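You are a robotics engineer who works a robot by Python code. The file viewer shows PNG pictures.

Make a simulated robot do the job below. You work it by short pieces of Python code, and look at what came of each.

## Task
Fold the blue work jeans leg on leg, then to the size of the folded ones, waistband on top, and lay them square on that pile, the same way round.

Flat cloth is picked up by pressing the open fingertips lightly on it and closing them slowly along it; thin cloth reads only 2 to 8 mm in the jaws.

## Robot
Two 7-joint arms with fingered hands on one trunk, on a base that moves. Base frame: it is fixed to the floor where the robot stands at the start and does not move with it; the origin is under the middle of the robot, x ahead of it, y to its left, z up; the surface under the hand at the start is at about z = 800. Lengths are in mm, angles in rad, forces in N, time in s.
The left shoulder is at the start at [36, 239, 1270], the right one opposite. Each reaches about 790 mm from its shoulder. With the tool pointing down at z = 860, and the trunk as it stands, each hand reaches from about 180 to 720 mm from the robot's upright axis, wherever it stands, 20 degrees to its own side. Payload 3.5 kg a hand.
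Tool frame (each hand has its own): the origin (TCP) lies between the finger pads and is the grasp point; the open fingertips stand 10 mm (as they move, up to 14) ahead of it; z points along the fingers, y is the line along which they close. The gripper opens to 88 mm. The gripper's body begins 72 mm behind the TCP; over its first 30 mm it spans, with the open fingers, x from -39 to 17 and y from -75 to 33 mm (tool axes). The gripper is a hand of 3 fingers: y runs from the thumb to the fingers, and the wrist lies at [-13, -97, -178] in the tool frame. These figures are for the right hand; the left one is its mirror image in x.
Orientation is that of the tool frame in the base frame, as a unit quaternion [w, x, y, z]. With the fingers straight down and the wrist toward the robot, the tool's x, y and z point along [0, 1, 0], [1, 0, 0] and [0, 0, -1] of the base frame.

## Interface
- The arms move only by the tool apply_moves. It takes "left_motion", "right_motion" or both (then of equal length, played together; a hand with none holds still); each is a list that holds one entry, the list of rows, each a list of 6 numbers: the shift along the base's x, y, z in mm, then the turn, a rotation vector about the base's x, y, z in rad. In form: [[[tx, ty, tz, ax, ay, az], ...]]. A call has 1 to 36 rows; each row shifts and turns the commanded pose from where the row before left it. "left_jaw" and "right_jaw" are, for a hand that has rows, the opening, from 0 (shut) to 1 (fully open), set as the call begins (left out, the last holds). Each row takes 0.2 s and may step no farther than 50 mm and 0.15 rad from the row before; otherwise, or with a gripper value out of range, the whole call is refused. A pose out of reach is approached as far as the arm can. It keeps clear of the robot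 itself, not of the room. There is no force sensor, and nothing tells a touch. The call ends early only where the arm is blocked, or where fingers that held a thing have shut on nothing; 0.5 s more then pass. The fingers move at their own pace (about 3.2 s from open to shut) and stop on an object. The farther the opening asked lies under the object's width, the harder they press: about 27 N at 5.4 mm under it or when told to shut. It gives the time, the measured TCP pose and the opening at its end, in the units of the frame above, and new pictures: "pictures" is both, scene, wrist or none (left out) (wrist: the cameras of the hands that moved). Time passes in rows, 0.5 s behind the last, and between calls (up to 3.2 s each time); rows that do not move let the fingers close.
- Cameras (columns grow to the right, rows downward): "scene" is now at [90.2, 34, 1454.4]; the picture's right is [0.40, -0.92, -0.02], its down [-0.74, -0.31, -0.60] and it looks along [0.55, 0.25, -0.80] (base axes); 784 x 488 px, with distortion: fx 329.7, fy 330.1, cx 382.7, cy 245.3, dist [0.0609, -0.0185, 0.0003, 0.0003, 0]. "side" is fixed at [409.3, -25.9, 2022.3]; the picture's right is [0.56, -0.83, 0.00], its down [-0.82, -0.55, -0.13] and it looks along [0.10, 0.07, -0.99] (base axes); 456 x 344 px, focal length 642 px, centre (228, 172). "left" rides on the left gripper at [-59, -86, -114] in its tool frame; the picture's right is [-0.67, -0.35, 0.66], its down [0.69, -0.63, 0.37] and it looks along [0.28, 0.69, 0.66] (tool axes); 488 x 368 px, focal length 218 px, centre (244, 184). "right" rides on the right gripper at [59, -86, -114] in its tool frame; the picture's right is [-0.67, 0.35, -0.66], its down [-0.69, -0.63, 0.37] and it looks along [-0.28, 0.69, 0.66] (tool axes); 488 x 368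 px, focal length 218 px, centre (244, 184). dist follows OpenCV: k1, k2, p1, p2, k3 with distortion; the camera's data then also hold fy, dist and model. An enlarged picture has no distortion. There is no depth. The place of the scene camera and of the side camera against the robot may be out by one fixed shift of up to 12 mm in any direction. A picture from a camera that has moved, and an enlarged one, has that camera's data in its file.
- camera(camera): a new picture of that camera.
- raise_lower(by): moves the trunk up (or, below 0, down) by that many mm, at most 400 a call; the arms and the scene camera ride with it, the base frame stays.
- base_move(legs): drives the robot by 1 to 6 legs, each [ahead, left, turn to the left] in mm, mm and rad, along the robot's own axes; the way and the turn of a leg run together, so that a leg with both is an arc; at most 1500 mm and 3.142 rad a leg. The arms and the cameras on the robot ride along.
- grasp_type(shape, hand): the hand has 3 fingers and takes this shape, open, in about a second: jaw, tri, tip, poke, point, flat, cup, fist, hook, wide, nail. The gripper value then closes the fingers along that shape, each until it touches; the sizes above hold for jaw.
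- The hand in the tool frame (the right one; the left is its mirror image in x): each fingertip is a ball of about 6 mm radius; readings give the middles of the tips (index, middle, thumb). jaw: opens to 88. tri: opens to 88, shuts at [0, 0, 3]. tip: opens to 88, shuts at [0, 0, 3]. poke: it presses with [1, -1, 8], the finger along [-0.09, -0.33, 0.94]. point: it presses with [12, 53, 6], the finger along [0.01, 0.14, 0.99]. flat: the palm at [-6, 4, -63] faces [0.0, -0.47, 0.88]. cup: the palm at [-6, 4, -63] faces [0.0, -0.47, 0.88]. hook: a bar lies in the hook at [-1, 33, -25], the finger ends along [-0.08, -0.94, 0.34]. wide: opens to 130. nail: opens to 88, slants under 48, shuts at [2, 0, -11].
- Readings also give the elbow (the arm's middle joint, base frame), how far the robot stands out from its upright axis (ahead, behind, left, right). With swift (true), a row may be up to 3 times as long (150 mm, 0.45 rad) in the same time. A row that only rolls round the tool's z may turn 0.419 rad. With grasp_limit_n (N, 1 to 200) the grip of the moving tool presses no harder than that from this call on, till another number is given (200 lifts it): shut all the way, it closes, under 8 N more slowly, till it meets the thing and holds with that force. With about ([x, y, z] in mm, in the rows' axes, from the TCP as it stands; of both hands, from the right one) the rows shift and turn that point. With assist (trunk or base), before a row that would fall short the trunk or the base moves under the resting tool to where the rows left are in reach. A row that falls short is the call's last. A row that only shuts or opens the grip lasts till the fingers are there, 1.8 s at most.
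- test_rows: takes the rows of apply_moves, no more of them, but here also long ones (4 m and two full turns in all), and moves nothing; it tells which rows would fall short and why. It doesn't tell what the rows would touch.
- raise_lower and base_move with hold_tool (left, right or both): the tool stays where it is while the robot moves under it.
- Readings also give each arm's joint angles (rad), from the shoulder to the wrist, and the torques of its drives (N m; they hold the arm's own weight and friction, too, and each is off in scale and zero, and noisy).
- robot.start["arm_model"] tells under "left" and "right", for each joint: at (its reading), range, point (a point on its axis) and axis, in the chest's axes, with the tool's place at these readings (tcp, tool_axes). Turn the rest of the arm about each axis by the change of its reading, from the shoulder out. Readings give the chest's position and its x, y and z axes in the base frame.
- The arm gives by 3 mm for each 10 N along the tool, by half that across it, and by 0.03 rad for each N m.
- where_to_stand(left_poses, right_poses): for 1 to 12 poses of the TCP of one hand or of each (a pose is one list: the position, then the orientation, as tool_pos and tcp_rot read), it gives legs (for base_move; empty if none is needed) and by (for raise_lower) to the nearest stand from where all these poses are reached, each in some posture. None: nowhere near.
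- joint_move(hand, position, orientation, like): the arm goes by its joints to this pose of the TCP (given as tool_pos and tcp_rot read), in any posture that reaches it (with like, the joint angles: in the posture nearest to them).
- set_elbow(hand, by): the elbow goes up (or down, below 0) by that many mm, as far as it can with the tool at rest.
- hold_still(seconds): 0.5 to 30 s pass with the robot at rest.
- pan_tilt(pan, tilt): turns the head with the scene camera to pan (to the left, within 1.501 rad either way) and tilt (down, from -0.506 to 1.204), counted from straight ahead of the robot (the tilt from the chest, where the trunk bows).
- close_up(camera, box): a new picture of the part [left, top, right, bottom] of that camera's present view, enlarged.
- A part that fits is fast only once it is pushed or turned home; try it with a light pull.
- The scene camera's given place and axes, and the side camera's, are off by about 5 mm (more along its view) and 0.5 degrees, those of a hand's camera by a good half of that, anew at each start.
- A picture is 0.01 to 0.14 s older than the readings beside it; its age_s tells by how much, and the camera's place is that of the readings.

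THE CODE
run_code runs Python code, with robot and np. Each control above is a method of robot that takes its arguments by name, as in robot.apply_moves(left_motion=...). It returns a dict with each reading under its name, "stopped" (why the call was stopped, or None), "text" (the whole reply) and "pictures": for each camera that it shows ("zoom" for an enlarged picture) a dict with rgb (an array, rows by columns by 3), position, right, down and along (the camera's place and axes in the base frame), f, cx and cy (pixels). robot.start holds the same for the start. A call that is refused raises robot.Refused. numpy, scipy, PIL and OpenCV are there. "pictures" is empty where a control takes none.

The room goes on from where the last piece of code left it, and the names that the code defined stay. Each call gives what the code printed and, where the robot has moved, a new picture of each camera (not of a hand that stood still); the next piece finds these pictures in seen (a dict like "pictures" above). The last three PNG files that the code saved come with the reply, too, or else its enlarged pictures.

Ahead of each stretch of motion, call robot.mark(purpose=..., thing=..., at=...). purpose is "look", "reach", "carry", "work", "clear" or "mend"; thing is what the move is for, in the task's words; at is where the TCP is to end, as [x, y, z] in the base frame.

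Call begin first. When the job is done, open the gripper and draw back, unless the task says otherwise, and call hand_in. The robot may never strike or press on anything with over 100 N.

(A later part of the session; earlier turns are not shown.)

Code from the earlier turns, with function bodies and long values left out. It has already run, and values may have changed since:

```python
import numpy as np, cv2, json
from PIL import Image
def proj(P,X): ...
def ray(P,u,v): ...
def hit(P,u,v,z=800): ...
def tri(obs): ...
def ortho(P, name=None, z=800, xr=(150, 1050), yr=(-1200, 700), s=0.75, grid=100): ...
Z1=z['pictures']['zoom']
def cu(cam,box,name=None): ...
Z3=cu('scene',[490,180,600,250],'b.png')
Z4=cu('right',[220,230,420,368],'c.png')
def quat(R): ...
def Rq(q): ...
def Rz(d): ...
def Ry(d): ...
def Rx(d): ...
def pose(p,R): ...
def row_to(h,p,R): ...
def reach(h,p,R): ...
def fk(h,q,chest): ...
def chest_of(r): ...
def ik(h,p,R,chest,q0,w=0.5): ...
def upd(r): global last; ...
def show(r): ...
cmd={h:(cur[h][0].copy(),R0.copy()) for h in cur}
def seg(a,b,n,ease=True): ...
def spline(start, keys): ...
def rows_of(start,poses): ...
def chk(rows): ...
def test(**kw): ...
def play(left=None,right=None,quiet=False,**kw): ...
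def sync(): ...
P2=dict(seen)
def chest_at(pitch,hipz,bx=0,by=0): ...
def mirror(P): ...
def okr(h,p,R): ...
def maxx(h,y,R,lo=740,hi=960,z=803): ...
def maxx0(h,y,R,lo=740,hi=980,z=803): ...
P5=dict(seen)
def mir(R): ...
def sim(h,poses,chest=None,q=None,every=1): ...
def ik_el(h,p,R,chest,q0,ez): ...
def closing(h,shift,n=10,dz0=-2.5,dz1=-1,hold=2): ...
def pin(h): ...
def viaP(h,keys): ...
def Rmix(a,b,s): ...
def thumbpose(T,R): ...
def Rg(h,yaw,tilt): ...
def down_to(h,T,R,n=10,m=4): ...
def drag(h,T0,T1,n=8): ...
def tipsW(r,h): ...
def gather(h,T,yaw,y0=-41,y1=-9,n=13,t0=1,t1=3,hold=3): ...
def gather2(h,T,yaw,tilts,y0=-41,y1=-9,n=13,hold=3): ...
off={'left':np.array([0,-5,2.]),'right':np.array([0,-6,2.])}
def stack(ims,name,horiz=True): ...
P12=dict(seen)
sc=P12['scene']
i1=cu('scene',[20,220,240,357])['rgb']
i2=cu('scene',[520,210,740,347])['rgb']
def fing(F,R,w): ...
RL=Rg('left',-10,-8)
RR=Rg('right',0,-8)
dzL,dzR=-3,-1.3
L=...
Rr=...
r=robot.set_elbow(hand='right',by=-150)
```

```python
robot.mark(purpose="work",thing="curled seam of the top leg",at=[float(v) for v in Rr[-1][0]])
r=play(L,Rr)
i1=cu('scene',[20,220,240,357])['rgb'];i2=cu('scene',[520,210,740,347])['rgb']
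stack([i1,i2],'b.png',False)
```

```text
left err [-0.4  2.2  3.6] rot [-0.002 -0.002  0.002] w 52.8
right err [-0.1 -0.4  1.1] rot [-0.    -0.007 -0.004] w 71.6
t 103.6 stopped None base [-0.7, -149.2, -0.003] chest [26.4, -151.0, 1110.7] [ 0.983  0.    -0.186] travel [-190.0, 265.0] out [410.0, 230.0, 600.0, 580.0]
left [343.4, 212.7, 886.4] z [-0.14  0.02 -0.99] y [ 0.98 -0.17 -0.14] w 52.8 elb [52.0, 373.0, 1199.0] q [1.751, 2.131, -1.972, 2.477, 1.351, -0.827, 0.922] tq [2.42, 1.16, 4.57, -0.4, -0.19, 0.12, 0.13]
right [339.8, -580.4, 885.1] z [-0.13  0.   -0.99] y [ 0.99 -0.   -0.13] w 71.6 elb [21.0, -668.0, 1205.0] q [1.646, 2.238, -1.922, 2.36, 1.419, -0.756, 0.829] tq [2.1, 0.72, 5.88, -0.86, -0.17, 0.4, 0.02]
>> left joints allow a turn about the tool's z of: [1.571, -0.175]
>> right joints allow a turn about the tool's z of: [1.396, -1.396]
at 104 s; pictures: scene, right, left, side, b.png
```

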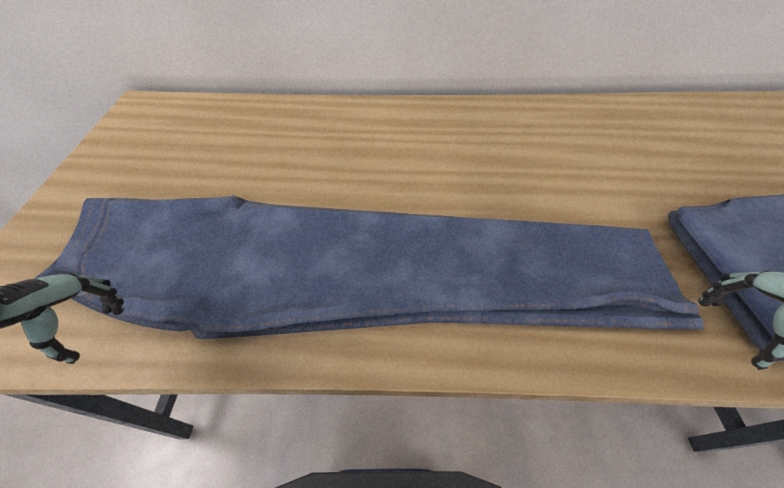

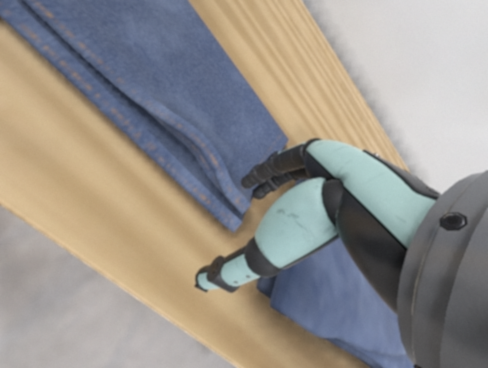

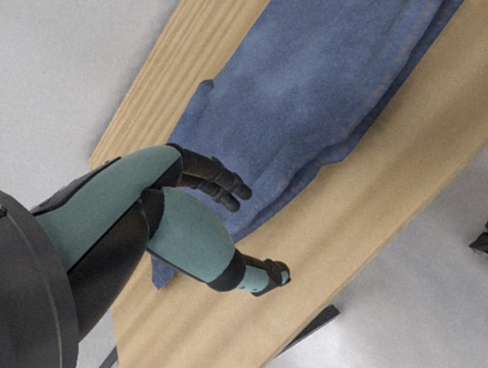

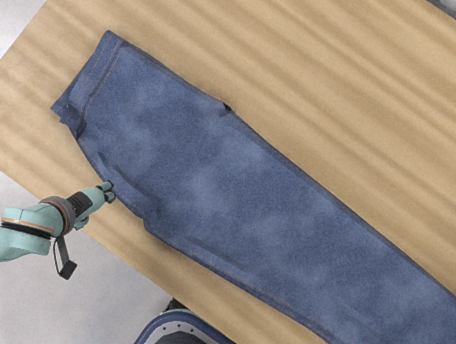

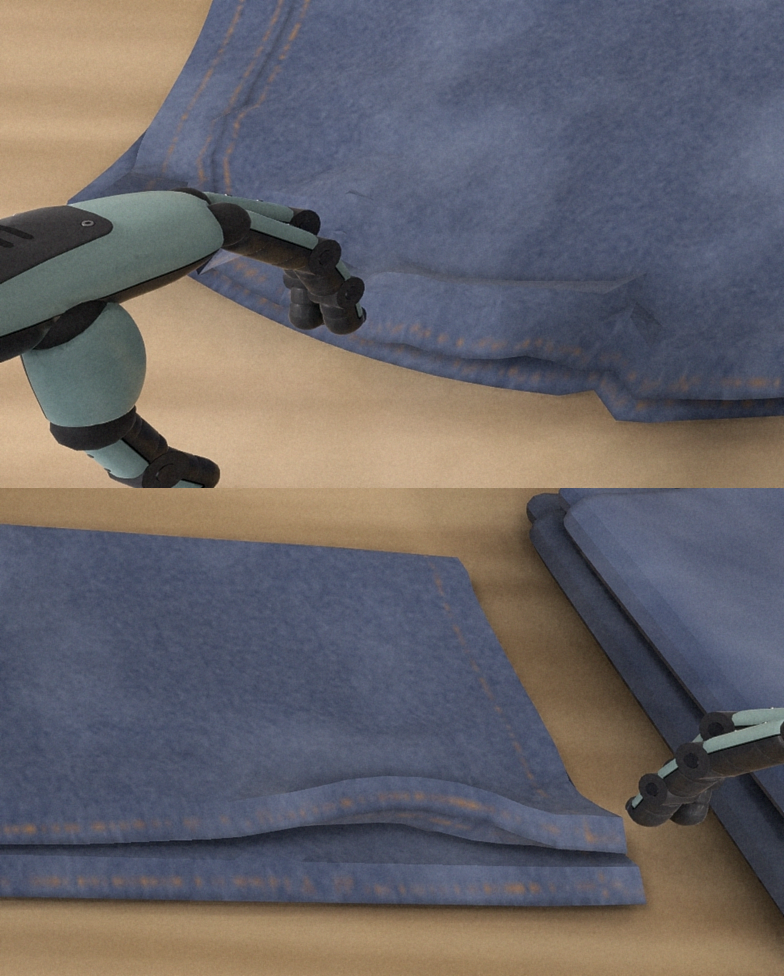

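```python
robot.mark(purpose="look",thing="pile of folded jeans",at=[340,-580,885])
r=robot.pan_tilt(pan=-0.75,tilt=0.6);upd(r);P13=r['pictures']['scene']
for z in (830,845,860):
    print(z,{n:hit(Z1,*uv,z)[:2].round().tolist() for n,uv in dict(nl=(358,446),fl=(108,243),notch=(177,197),wfar=(370,95),wnear=(550,200),knee=(597,257)).items()})
print('bottom nl',hit(Z1,330,458,805).round(),'bottom knee',hit(Z1,580,287,812).round())
```

```text
830 {'nl': [332.0, -697.0], 'fl': [595.0, -693.0], 'notch': [612.0, -788.0], 'wfar': [636.0, -1064.0], 'wnear': [443.0, -1073.0], 'knee': [374.0, -1040.0]}
845 {'nl': [326.0, -682.0], 'fl': [583.0, -677.0], 'notch': [600.0, -770.0], 'wfar': [623.0, -1040.0], 'wnear': [435.0, -1049.0], 'knee': [367.0, -1016.0]}
860 {'nl': [320.0, -666.0], 'fl': [571.0, -662.0], 'notch': [587.0, -752.0], 'wfar': [610.0, -1015.0], 'wnear': [426.0, -1024.0], 'knee': [360.0, -992.0]}
bottom nl [ 344. -696.  805.] bottom knee [  365. -1020.   812.]
at 105 s; pictures: scene, side
```

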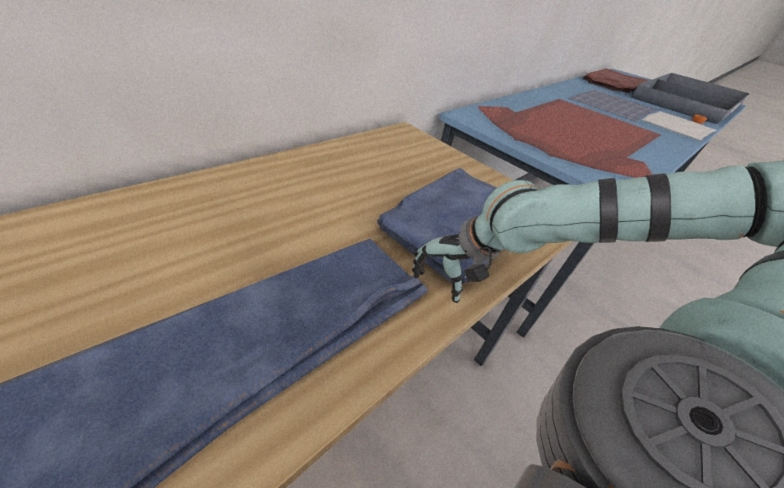

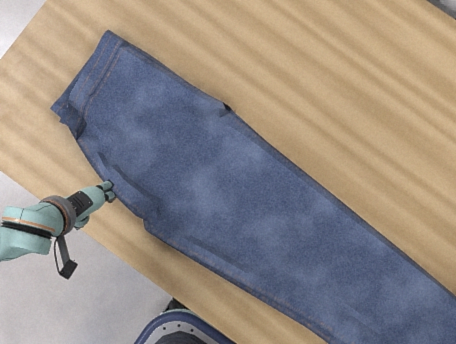

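```python
Zp=cu('scene',[365,155,525,255],'a.png')
Zr=cu('right',[230,240,440,368],'b.png')
Image.fromarray(P2['right']['rgb']).crop((200,300,330,368)).resize((780,408),Image.LANCZOS).save('c.png')
```

```text
at 105 s; pictures: a.png, b.png, c.png
```

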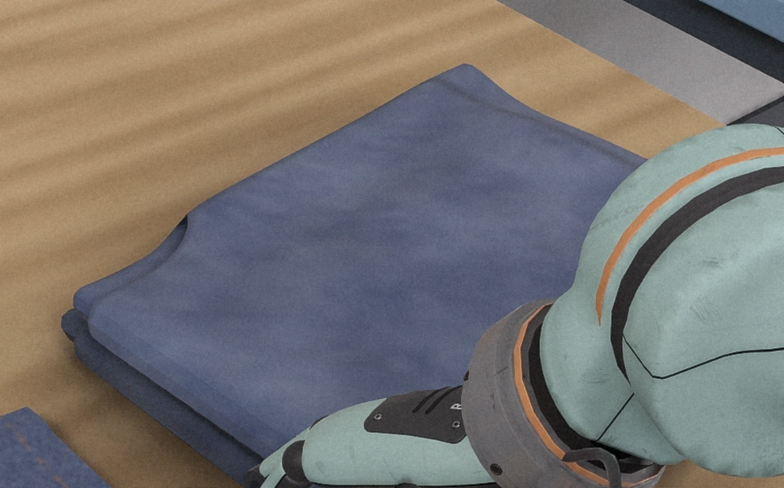

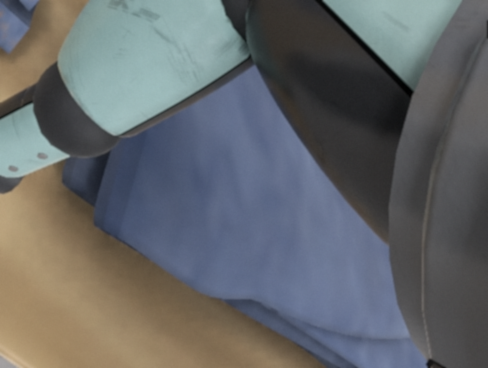

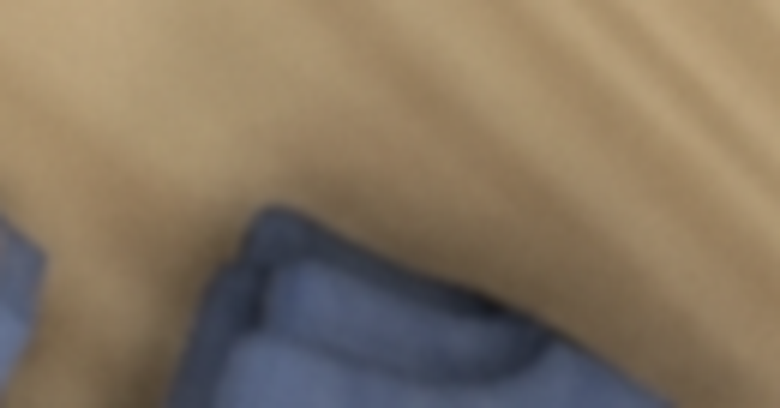

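```python
def T(n,obs):
    X,e=tri(obs);print(n,X.round(),np.round(e,1));return X
T('notch',[(Z1,178,197),(Zp,187,216),(Z4,324,243),(P5['right'],228,310)])
T('wfar',[(Z1,370,95),(Zp,467,64),(Z4,434,330)])
T('fl top',[(Z1,108,243),(Zp,79,289),(Z4,272,216)])
T('nl top',[(Z1,358,446),(Zr,96,223)])
T('nl bot',[(Z1,330,458),(Zr,63,182)])
T('hipnotch',[(Z3,556,298),(Zr,222,299)])
```

```text
notch [ 600. -767.  844.] [3.6 3.6 4.  3.8]
wfar [  643. -1077.   823.] [0.9 1.  0.9]
fl top [ 600. -700.  823.] [0.9 2.5 3.2]
nl top [ 300. -608.  916.] [1.4 1.4]
nl bot [ 317. -626.  875.] [0.6 0.6]
hipnotch [ 351. -815.  804.] [0.9 0.9]
at 105 s; pictures: none, as the robot has not moved
```

```python
sync()
Rh=Rg('right',-90,0)
A1=spline(cmd['right'],[(6,np.array([410,-590,905.]),Rg('right',-35,-4)),(14,np.array([472,-603,862.]),Rg('right',-90,-3))])
A2=seg(A1[-1],([472,-603,812],Rg('right',-90,3)),3)
A3=spline(A2[-1],[(6,np.array([472,-520,910.]),Rg('right',-90,0)),(14,np.array([472,-310,1000.]),Rg('right',-90,-10)),(22,np.array([470,-110,910.]),Rg('right',-90,-20)),(26,np.array([470,-50,835.]),Rg('right',-90,-25)),(30,np.array([470,60,835.]),Rg('right',-90,-10))])
sim('right',A1+A2+A3,every=3);test(right=(A1+A2+A3)[::2])
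ortho(P13,'a.png',z=808,xr=(340,640),yr=(-720,-420),s=3,grid=20);
```

```text
right 0 [ 353. -582.  891.] e 0.0 0.0 elb [  30. -670. 1205.] wr [ 280. -602. 1080.] [ 1.66  2.2  -1.91  2.3   1.54 -0.72  0.62]
right 3 [ 389. -587.  903.] e 0.0 0.0 elb [  60. -676. 1201.] wr [ 321. -631. 1089.] [ 1.75  2.1  -1.95  2.1   1.98 -0.71 -0.02]
right 6 [ 419. -592.  904.] e 0.0 0.0 elb [ 101. -677. 1200.] wr [ 365. -658. 1088.] [ 1.81  1.97 -2.01  1.89  2.43 -0.81 -0.63]
right 9 [ 445. -596.  894.] e 0.0 0.0 elb [ 156. -669. 1197.] wr [ 417. -679. 1077.] [ 1.75  1.78 -1.99  1.63  2.8  -1.04 -1.1 ]
right 12 [ 466. -601.  872.] e 0.0 0.0 elb [ 196. -667. 1143.] wr [ 468. -689. 1055.] [ 1.18  1.59 -1.31  1.36  2.83 -1.44 -1.23]
right 15 [ 472. -603.  827.] e 0.0 0.0 elb [ 214. -660. 1088.] wr [ 485. -704. 1003.] [ 0.95  1.42 -1.04  1.16  2.83 -1.63 -1.32]
right 18 [ 472. -582.  848.] e 0.0 0.0 elb [ 207. -663. 1095.] wr [ 485. -685. 1022.] [ 0.94  1.45 -0.97  1.26  2.81 -1.62 -1.24]
right 21 [ 472. -537.  896.] e 0.0 0.0 elb [ 203. -666. 1120.] wr [ 485. -636. 1073.] [ 1.02  1.52 -0.96  1.47  2.76 -1.56 -1.05]
right 24 [ 472. -477.  939.] e 0.0 0.0 elb [ 214. -660. 1136.] wr [ 485. -566. 1121.] [ 1.16  1.51 -0.97  1.66  2.66 -1.52 -0.8 ]
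right 27 [ 472. -394.  981.] e 0.0 0.0 elb [ 252. -638. 1147.] wr [ 485. -471. 1168.] [ 1.37  1.4  -1.01  1.8   2.54 -1.53 -0.45]
right 30 [ 472. -310. 1000.] e 0.0 0.0 elb [ 303. -594. 1156.] wr [ 485. -374. 1192.] [ 1.56  1.21 -1.08  1.83  2.43 -1.54 -0.16]
right 33 [ 471. -230.  982.] e 0.0 0.0 elb [ 348. -533. 1153.] wr [ 484. -281. 1177.] [ 1.65  0.97 -1.18  1.78  2.28 -1.51  0.03]
right 36 [ 470. -152.  940.] e 0.0 0.0 elb [ 380. -459. 1138.] wr [ 483. -191. 1139.] [ 1.7   0.7  -1.27  1.65  2.14 -1.47  0.14]
right 39 [470. -94. 890.] e 0.0 0.0 elb [ 389. -390. 1115.] wr [ 483. -120. 1091.] [ 1.7   0.46 -1.35  1.45  2.04 -1.45  0.17]
right 42 [470. -50. 835.] e 0.0 0.0 elb [ 381. -327. 1084.] wr [ 483.  -63. 1037.] [ 1.67  0.23 -1.41  1.2   1.98 -1.43  0.13]
right 45 [470.  27. 835.] e 0.0 0.0 elb [ 367. -285. 1066.] wr [ 483.  -24. 1031.] [ 1.64  0.07 -1.32  1.    1.92 -1.27 -0.01]
right 46 [470.  60. 835.] e 0.0 0.0 elb [ 355. -260. 1061.] wr [ 483.   -4. 1027.] [ 1.64 -0.02 -1.28  0.87  1.91 -1.21 -0.09]
{'right_motion': (62.2, 0.24, 24)}
every row is in reach
right fingertips at the last pose, as now bent (base frame): [[466.0, 100.0, 826.0], [480.0, 100.0, 826.0], [471.0, 18.0, 840.0]]
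at 105 s; pictures: scene, side, a.png
```

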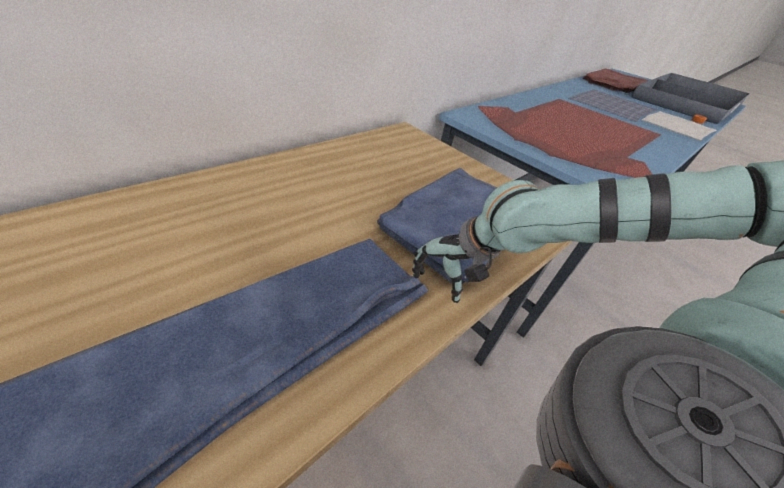

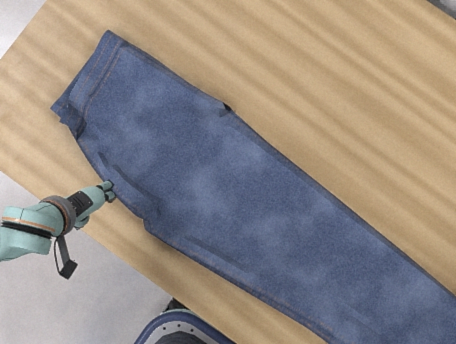

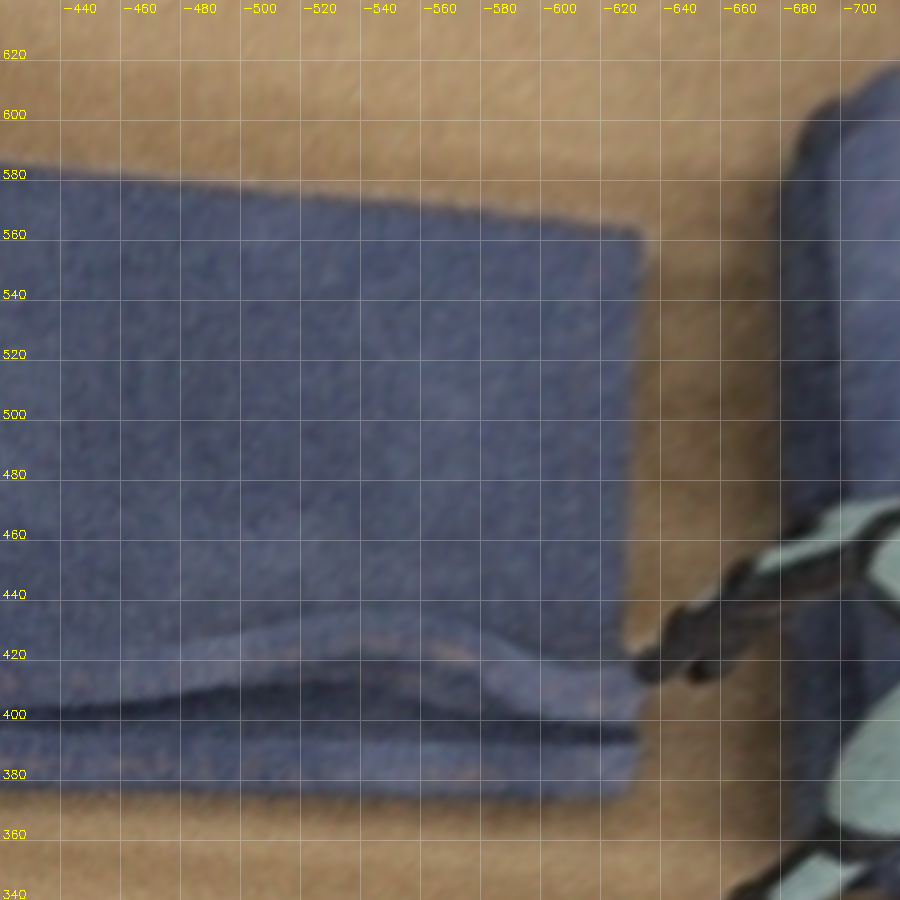

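```python
A1=spline(cmd['right'],[(6,np.array([410,-588,905.]),Rg('right',-35,-4)),(14,np.array([472,-599,850.]),Rg('right',-90,0))])
test(right=A1)
robot.mark(purpose="reach",thing="hems of the blue work jeans",at=[472,-599,850])
r=play(right=A1)
P14={'right':robot.camera(camera='right')['pictures']['right']}
ortho(P14['right'],'a.png',z=805,xr=(360,600),yr=(-700,-480),s=3.5,grid=20);
cu('right',[40,150,340,368],'b.png');
```

```text
{'right_motion': (15.0, 0.12, 14)}
every row is in reach
right fingertips at the last pose, as now bent (base frame): [[468.0, -557.0, 848.0], [482.0, -557.0, 848.0], [473.0, -640.0, 848.0]]
right err [2.2 1.1 1. ] rot [ 0.002 -0.002 -0.   ] w 71.6
t 108.9 stopped None base [-0.7, -149.2, -0.003] chest [27.9, -151.3, 1110.2] [ 0.982  0.    -0.188] travel [-190.0, 265.0] out [540.0, 230.0, 600.0, 600.0]
left [343.6, 212.4, 886.3] z [-0.14  0.02 -0.99] y [ 0.98 -0.17 -0.14] w 52.8 elb [50.0, 373.0, 1198.0] q [1.759, 2.138, -1.977, 2.48, 1.353, -0.831, 0.92] tq [2.53, 1.27, 4.42, -0.57, -0.24, 0.21, 0.16]
right [474.2, -597.9, 851.0] z [ 0.  0. -1.] y [-0.  1.  0.] w 71.6 elb [210.0, -663.0, 1113.0] q [1.058, 1.492, -1.15, 1.246, 2.861, -1.592, -1.297] tq [8.52, 8.34, 6.92, -0.55, 0.31, 0.15, 0.04]
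>> right joints allow a turn about the tool's z of: [1.047, -0.698]
at 109 s; pictures: scene, right, side, a.png, b.png
```

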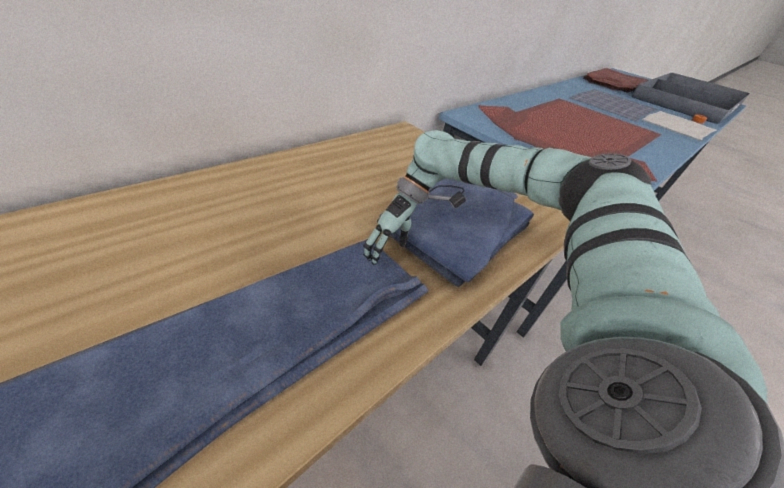

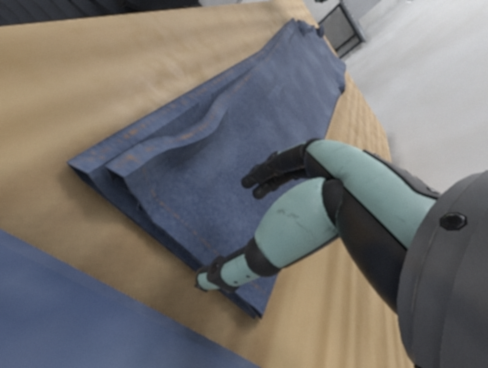

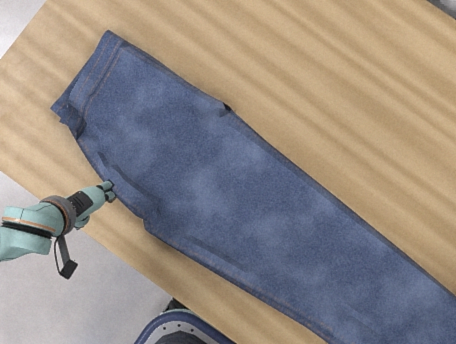

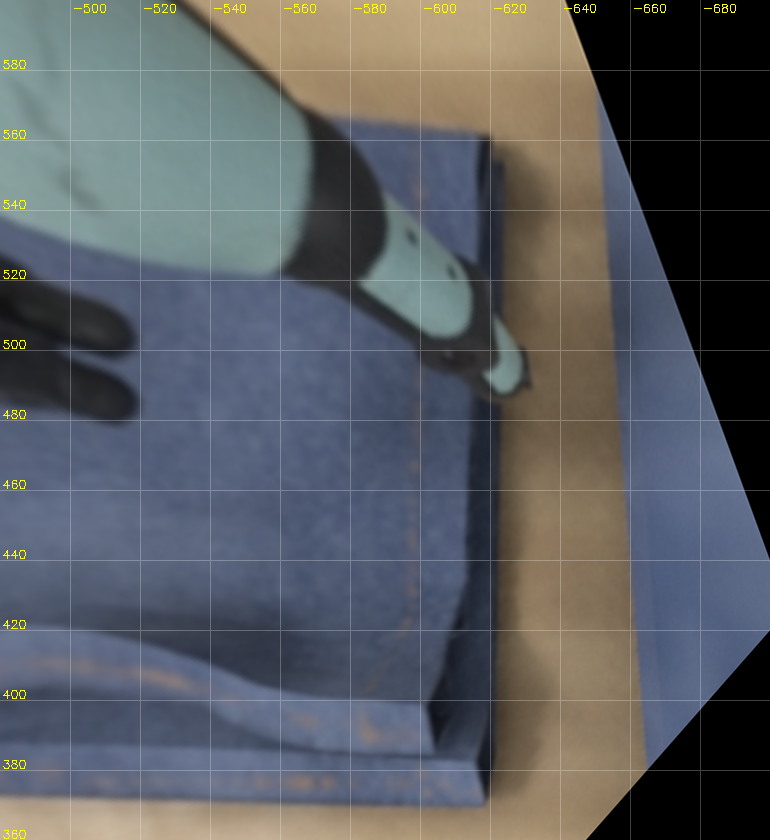

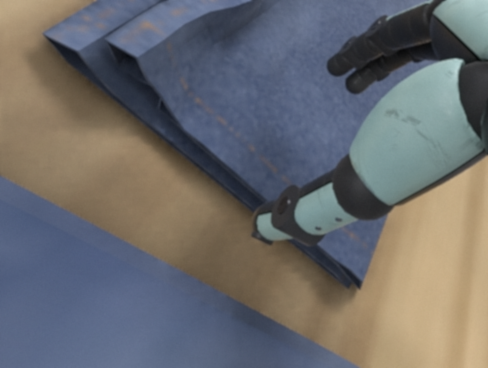

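```python
def fpose(F,R,yf): return (np.array(F,float)-R@np.array([0,yf,3.5]),R)
FH=np.array([470,-555,809.0]);R=Rg('right',-90,4.3)
b=fpose(FH,R,41)
Rr=seg(cmd['right'],b,5)
test(right=Rr)
robot.mark(purpose="reach",thing="hems of the blue work jeans",at=[float(v) for v in b[0]])
r=play(right=Rr);print(r['right_fingertips'],tipsW(r,'right').tolist())
cu('right',[100,160,300,320],'b.png');cu('scene',[340,200,460,300],'a.png');
```

```text
{'right_motion': (10.1, 0.019, 5)}
every row is in reach
right fingertips at the last pose, as now bent (base frame): [[466.0, -555.0, 810.0], [480.0, -555.0, 810.0], [471.0, -637.0, 804.0]]
right err [1.9 0.5 2.8] rot [-0.001 -0.004  0.008] w 71.3
t 110.4 stopped None base [-0.7, -149.2, -0.003] chest [26.9, -150.6, 1110.6] [ 0.982  0.    -0.186] travel [-190.0, 265.0] out [530.0, 230.0, 600.0, 600.0]
left [343.0, 213.0, 886.2] z [-0.14  0.02 -0.99] y [ 0.98 -0.17 -0.14] w 52.8 elb [50.0, 373.0, 1199.0] q [1.758, 2.136, -1.979, 2.478, 1.349, -0.829, 0.922] tq [2.27, 0.65, 4.49, -0.75, -0.24, 0.3, 0.19]
right [471.9, -595.6, 812.2] z [ 0.    0.07 -1.  ] y [-0.01  1.    0.07] w 71.3 elb [215.0, -659.0, 1076.0] q [0.913, 1.388, -1.016, 1.134, 2.866, -1.632, -1.365] tq [7.14, 7.45, 4.53, -0.52, -0.17, 0.0, 0.03]
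>> right joints allow a turn about the tool's z of: [1.222, -2.967]
[[5.6, 41.6, 3.2], [-9.3, 40.9, 3.8], [-0.6, -41.4, 2.8]] [[466.0, -553.9, 812.1], [480.9, -554.5, 811.5], [472.8, -636.7, 806.3]]
at 110 s; pictures: scene, right, side, b.png, a.png
```

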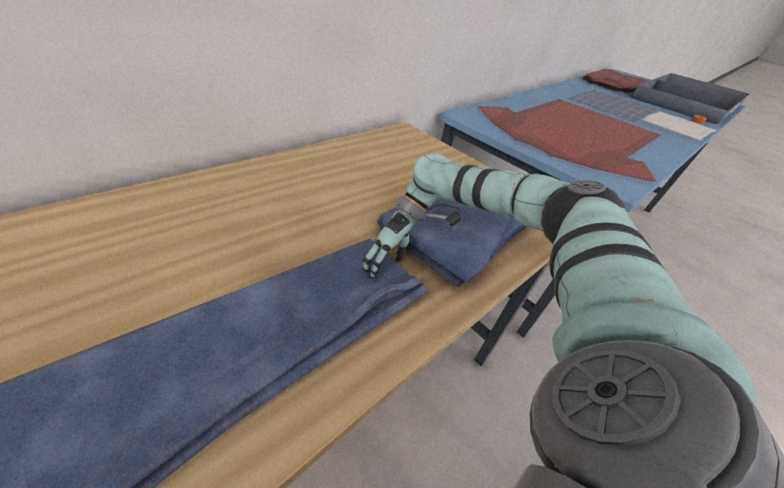

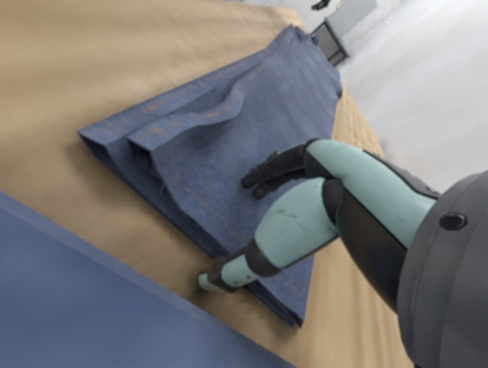

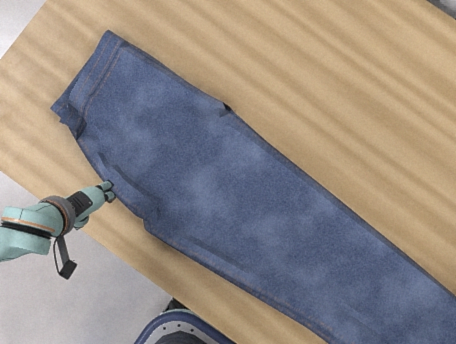

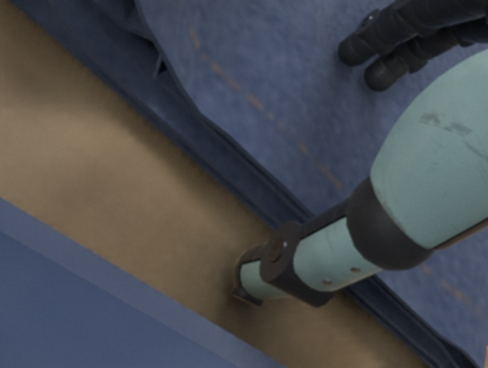

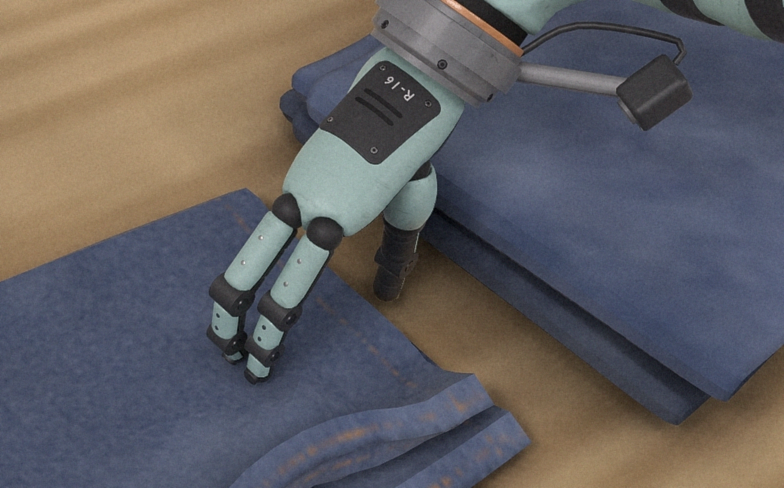

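```python
def gatherF(h,F,yaw,D,y0=41,y1=4,n=13,hold=3,tmax=11):
    out=[]
    for i in range(1,n+1):
        s=i/n;yf=y0+(y1-y0)*s;sep=2*y0+(14-2*y0)*s
        t=min(tmax,np.degrees(np.arcsin(min(1,D/sep))))
        out.append(fpose(F,Rg(h,yaw,t),yf))
    return out+[out[-1]]*hold
Rr=gatherF('right',FH,-90,5.5)
test(right=Rr)
robot.mark(purpose="reach",thing="hems of the blue work jeans",at=[float(v) for v in Rr[-1][0]])
r=play(right=Rr,right_jaw=0);print(r['right_fingertips'],tipsW(r,'right').tolist())
cu('right',[100,140,340,330],'b.png');cu('scene',[320,200,450,310],'a.png');
r=robot.hold_still(seconds=0.5);upd(r);print(r['right_fingertips'],r['right_gripper_width'])
```

```text
{'right_motion': (2.9, 0.028, 16)}
every row is in reach
right fingertips at the last pose, as now bent (base frame): [[466.0, -518.0, 817.0], [480.0, -518.0, 817.0], [471.0, -600.0, 801.0]]
right err [ 2.4 -0.1  3.5] rot [ 0.    -0.006  0.003] w 0.0
t 114.1 stopped None base [-0.7, -149.2, -0.003] chest [27.0, -150.8, 1110.5] [ 0.982  0.    -0.187] travel [-190.0, 265.0] out [540.0, 230.0, 600.0, 590.0]
left [343.2, 212.9, 886.3] z [-0.14  0.02 -0.99] y [ 0.98 -0.17 -0.14] w 52.8 elb [50.0, 373.0, 1199.0] q [1.759, 2.136, -1.979, 2.478, 1.351, -0.831, 0.922] tq [1.96, 1.36, 4.33, -0.41, -0.25, 0.28, 0.17]
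right [472.4, -559.7, 815.2] z [ 0.01  0.19 -0.98] y [-0.    0.98  0.19] w 0.0 elb [202.0, -652.0, 1021.0] q [0.665, 1.229, -0.508, 1.173, 2.73, -1.805, -1.141] tq [6.22, 7.89, 4.22, 0.74, -0.1, -0.23, 0.0]
>> right joints allow a turn about the tool's z of: [1.222, -0.524]
[[5.2, -1.0, 1.4], [-10.4, 0.1, 3.7], [-0.6, -15.4, 2.2]] [[467.2, -560.4, 813.6], [482.8, -558.9, 811.7], [473.1, -574.4, 810.1]]
[[5.2, -1.0, 1.4], [-8.3, -0.5, 3.6], [-0.6, -15.4, 2.2]] 0.0
at 115 s; pictures: scene, right, side, b.png, a.png
```

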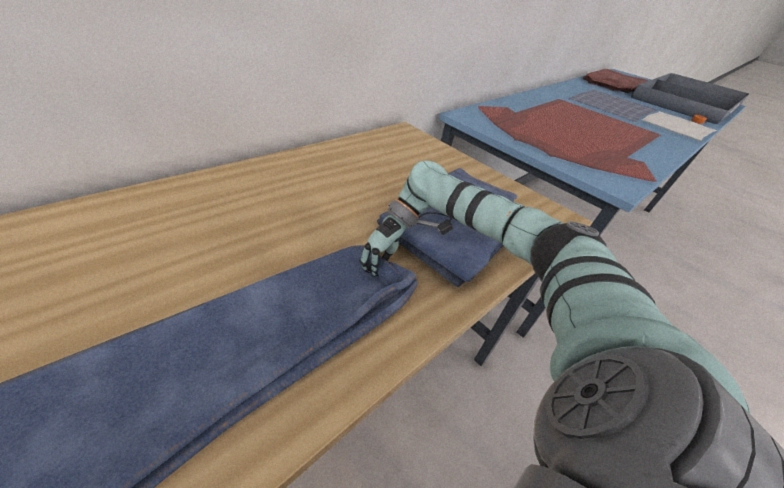

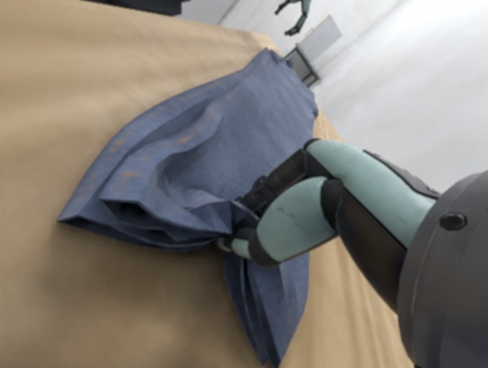

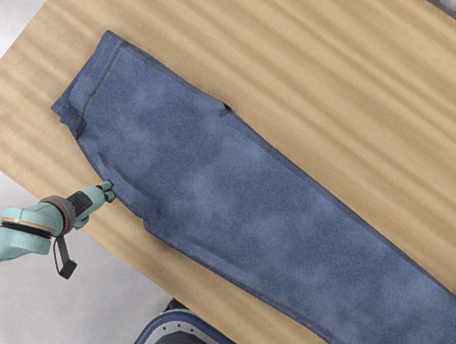

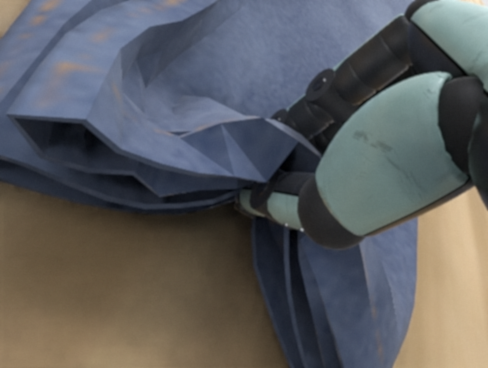

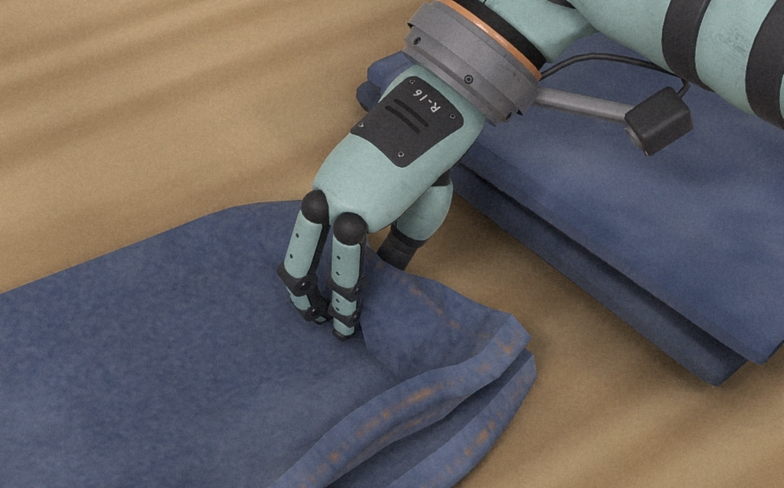

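```python
off['right']=np.array([0,-2,3.])
print(pin('right'))
Rr=viaP('right',[(3,[470,-548,845],Rg('right',-90,8)),(8,[470,-485,925],Rg('right',-90,2))])
robot.mark(purpose="work",thing="hems of the blue work jeans",at=[float(v) for v in Rr[-1][0]])
r=play(right=Rr);print(r['right_fingertips'])
cu('scene',[240,150,480,350],'a.png');
```

```text
[ 470.         -560.9851676   808.34595962]
right err [1.6 0.4 0.5] rot [ 0.003 -0.002 -0.   ] w 0.0
t 117.3 stopped None base [-0.7, -149.2, -0.003] chest [27.9, -151.2, 1110.4] [ 0.982  0.    -0.188] travel [-190.0, 265.0] out [540.0, 230.0, 600.0, 580.0]
left [343.6, 212.5, 886.3] z [-0.14  0.02 -0.99] y [ 0.98 -0.17 -0.14] w 52.8 elb [50.0, 373.0, 1199.0] q [1.759, 2.138, -1.979, 2.48, 1.351, -0.831, 0.92] tq [2.33, 1.26, 4.41, -0.24, -0.23, 0.21, 0.13]
right [471.6, -482.7, 928.6] z [ 0.    0.04 -1.  ] y [-0.    1.    0.04] w 0.0 elb [205.0, -664.0, 1082.0] q [0.833, 1.398, -0.524, 1.62, 2.63, -1.686, -0.712] tq [8.11, 7.86, 8.38, 0.17, 0.51, 0.4, -0.03]
>> right joints allow a turn about the tool's z of: [2.618, -0.349]
[[5.2, -1.0, 1.4], [-8.3, -0.5, 3.6], [-0.6, -15.4, 2.2]]
at 118 s; pictures: scene, right, side, a.png
```

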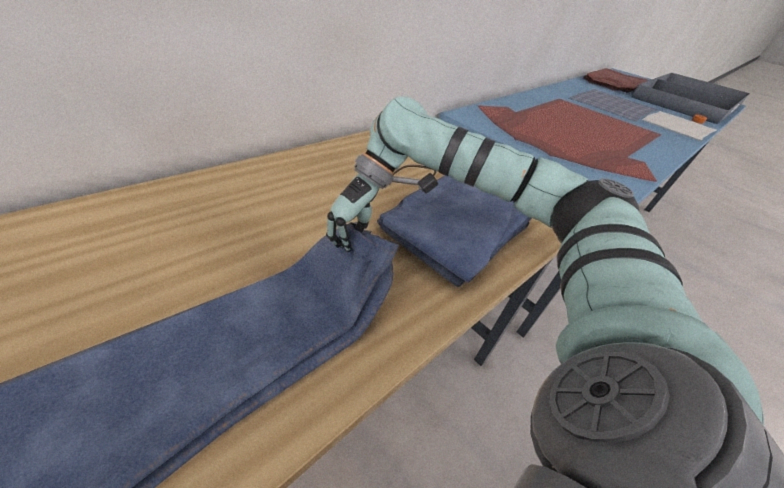

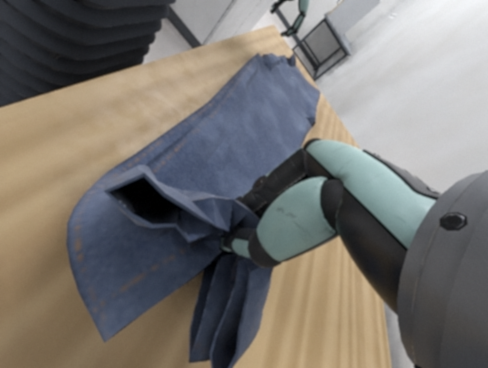

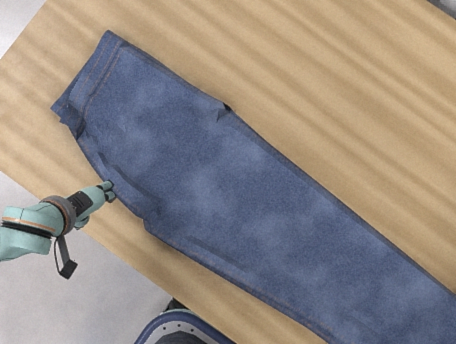

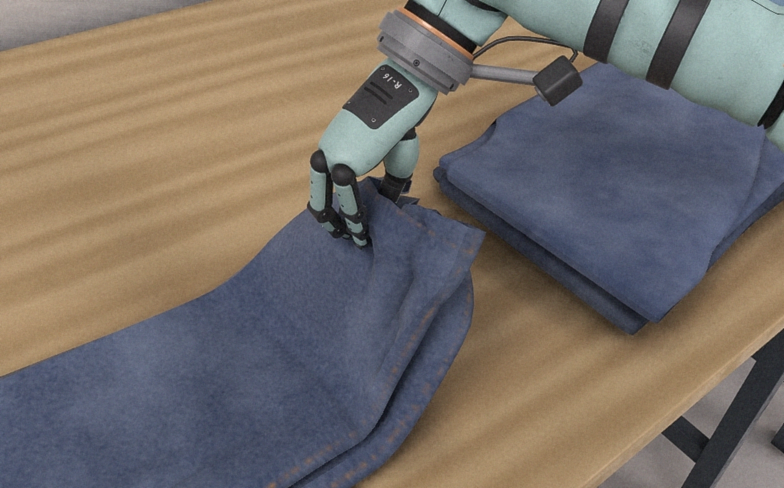

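```python
Rr=viaP('right',[(4,[470,-400,975],Rg('right',-90,-5)),(8,[470,-300,990],Rg('right',-90,-12)),(12,[470,-200,965],Rg('right',-90,-19)),(16,[470,-110,905],Rg('right',-90,-26)),(20,[470,-60,840],Rg('right',-90,-30))])
test(right=Rr);sim('right',Rr,every=5)
robot.mark(purpose="work",thing="hems of the blue work jeans",at=[float(v) for v in Rr[-1][0]])
r=play(right=Rr);print(r['right_fingertips'])
r=robot.pan_tilt(pan=0.0,tilt=0.8);upd(r)
cu('scene',[230,170,530,360],'a.png');
```

```text
{'right_motion': (28.9, 0.031, 20)}
every row is in reach
right fingertips at the last pose, as now bent (base frame): [[466.0, -58.0, 841.0], [480.0, -59.0, 839.0], [471.0, -70.0, 848.0]]
right 0 [ 470. -463.  944.] e 0.0 0.0 elb [ 215. -660. 1088.] wr [ 483. -561. 1122.] [ 0.9   1.39 -0.55  1.67  2.6  -1.69 -0.62]
right 5 [ 470. -349.  988.] e 0.0 0.0 elb [ 286. -614. 1105.] wr [ 483. -418. 1178.] [ 1.26  1.21 -0.75  1.83  2.42 -1.73 -0.13]
right 10 [ 470. -221.  976.] e 0.0 0.0 elb [ 361. -514. 1112.] wr [ 483. -261. 1175.] [ 1.53  0.85 -0.98  1.76  2.23 -1.77  0.21]
right 15 [ 470. -107.  907.] e 0.0 0.0 elb [ 389. -387. 1091.] wr [ 483. -116. 1109.] [ 1.62  0.42 -1.17  1.45  2.04 -1.76  0.31]
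right 19 [470. -57. 842.] e 0.0 0.0 elb [ 377. -318. 1059.] wr [ 483.  -52. 1044.] [ 1.59  0.17 -1.24  1.16  1.91 -1.71  0.24]
right err [0.7 0.9 0. ] rot [-0.005 -0.     0.006] w 0.0
t 122.9 stopped None base [-0.7, -149.2, -0.003] chest [28.4, -149.0, 1110.4] [ 0.982  0.    -0.188] travel [-190.0, 265.0] out [540.0, 230.0, 600.0, 300.0]
left [343.6, 213.7, 885.8] z [-0.14  0.02 -0.99] y [ 0.98 -0.17 -0.14] w 52.8 elb [50.0, 373.0, 1199.0] q [1.759, 2.138, -1.977, 2.484, 1.349, -0.834, 0.925] tq [2.32, 1.52, 4.37, -0.23, -0.24, 0.2, 0.17]
right [470.7, -55.9, 841.6] z [ 0.   -0.5  -0.86] y [-0.01  0.86 -0.5 ] w 0.0 elb [378.0, -320.0, 1065.0] q [1.606, 0.182, -1.264, 1.178, 1.93, -1.691, 0.239] tq [12.81, 2.73, 7.29, 0.82, 0.1, 0.27, 0.02]
>> right joints allow a turn about the tool's z of: [1.571, -0.698]
[[5.1, -1.3, 2.4], [-8.3, -0.5, 3.6], [1.1, -15.6, 1.9]]
at 125 s; pictures: scene, right, side, a.png
```

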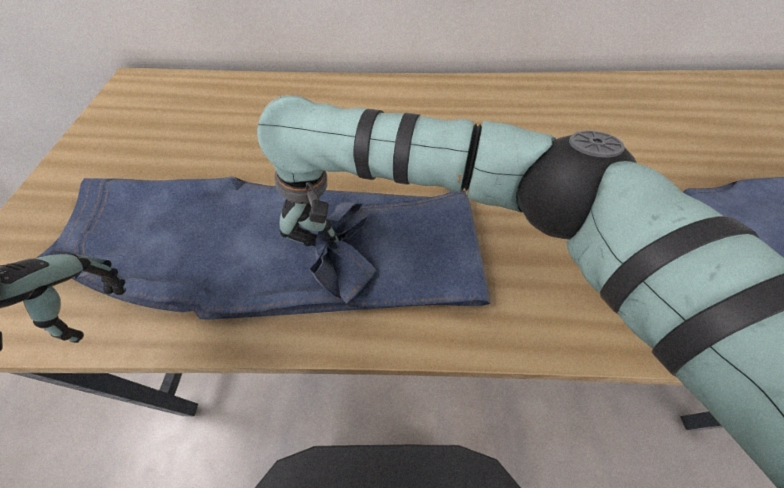

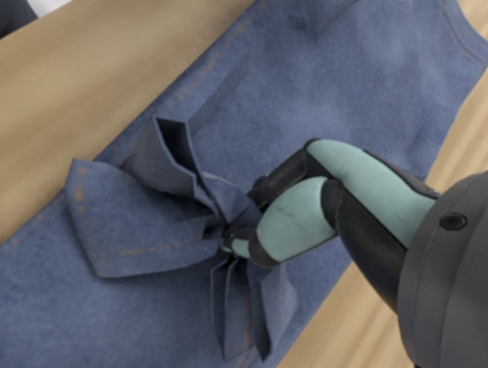

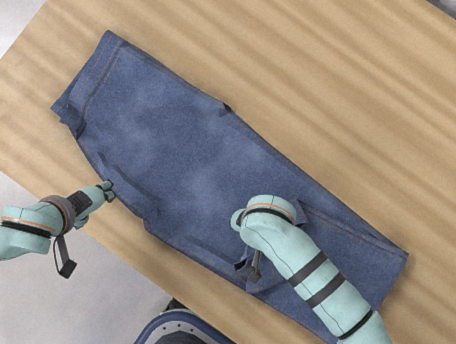

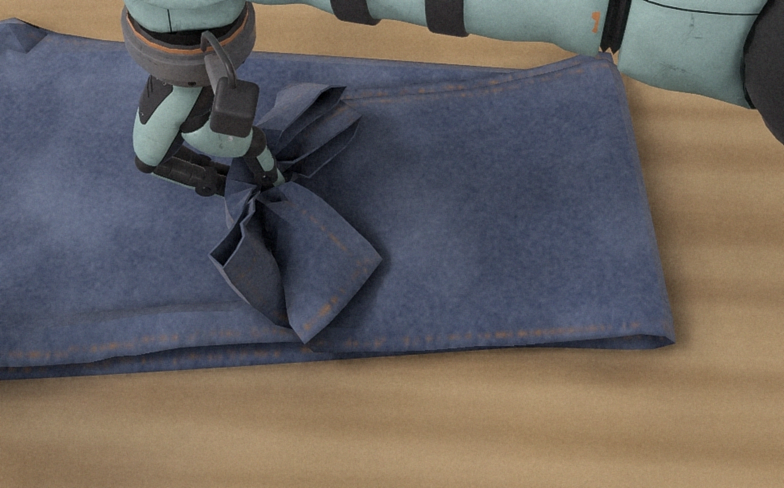

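```python
P15=dict(seen);sc=P15['scene']
stack([ortho(P15['side'],None,z=818,xr=(330,680),yr=(-420,200),s=2,grid=50),ortho(sc,None,z=818,xr=(330,680),yr=(-420,200),s=2,grid=50)],'a.png',False)
cu('scene',[280,185,420,315],'b.png');
```

```text
at 125 s; pictures: a.png, b.png
```

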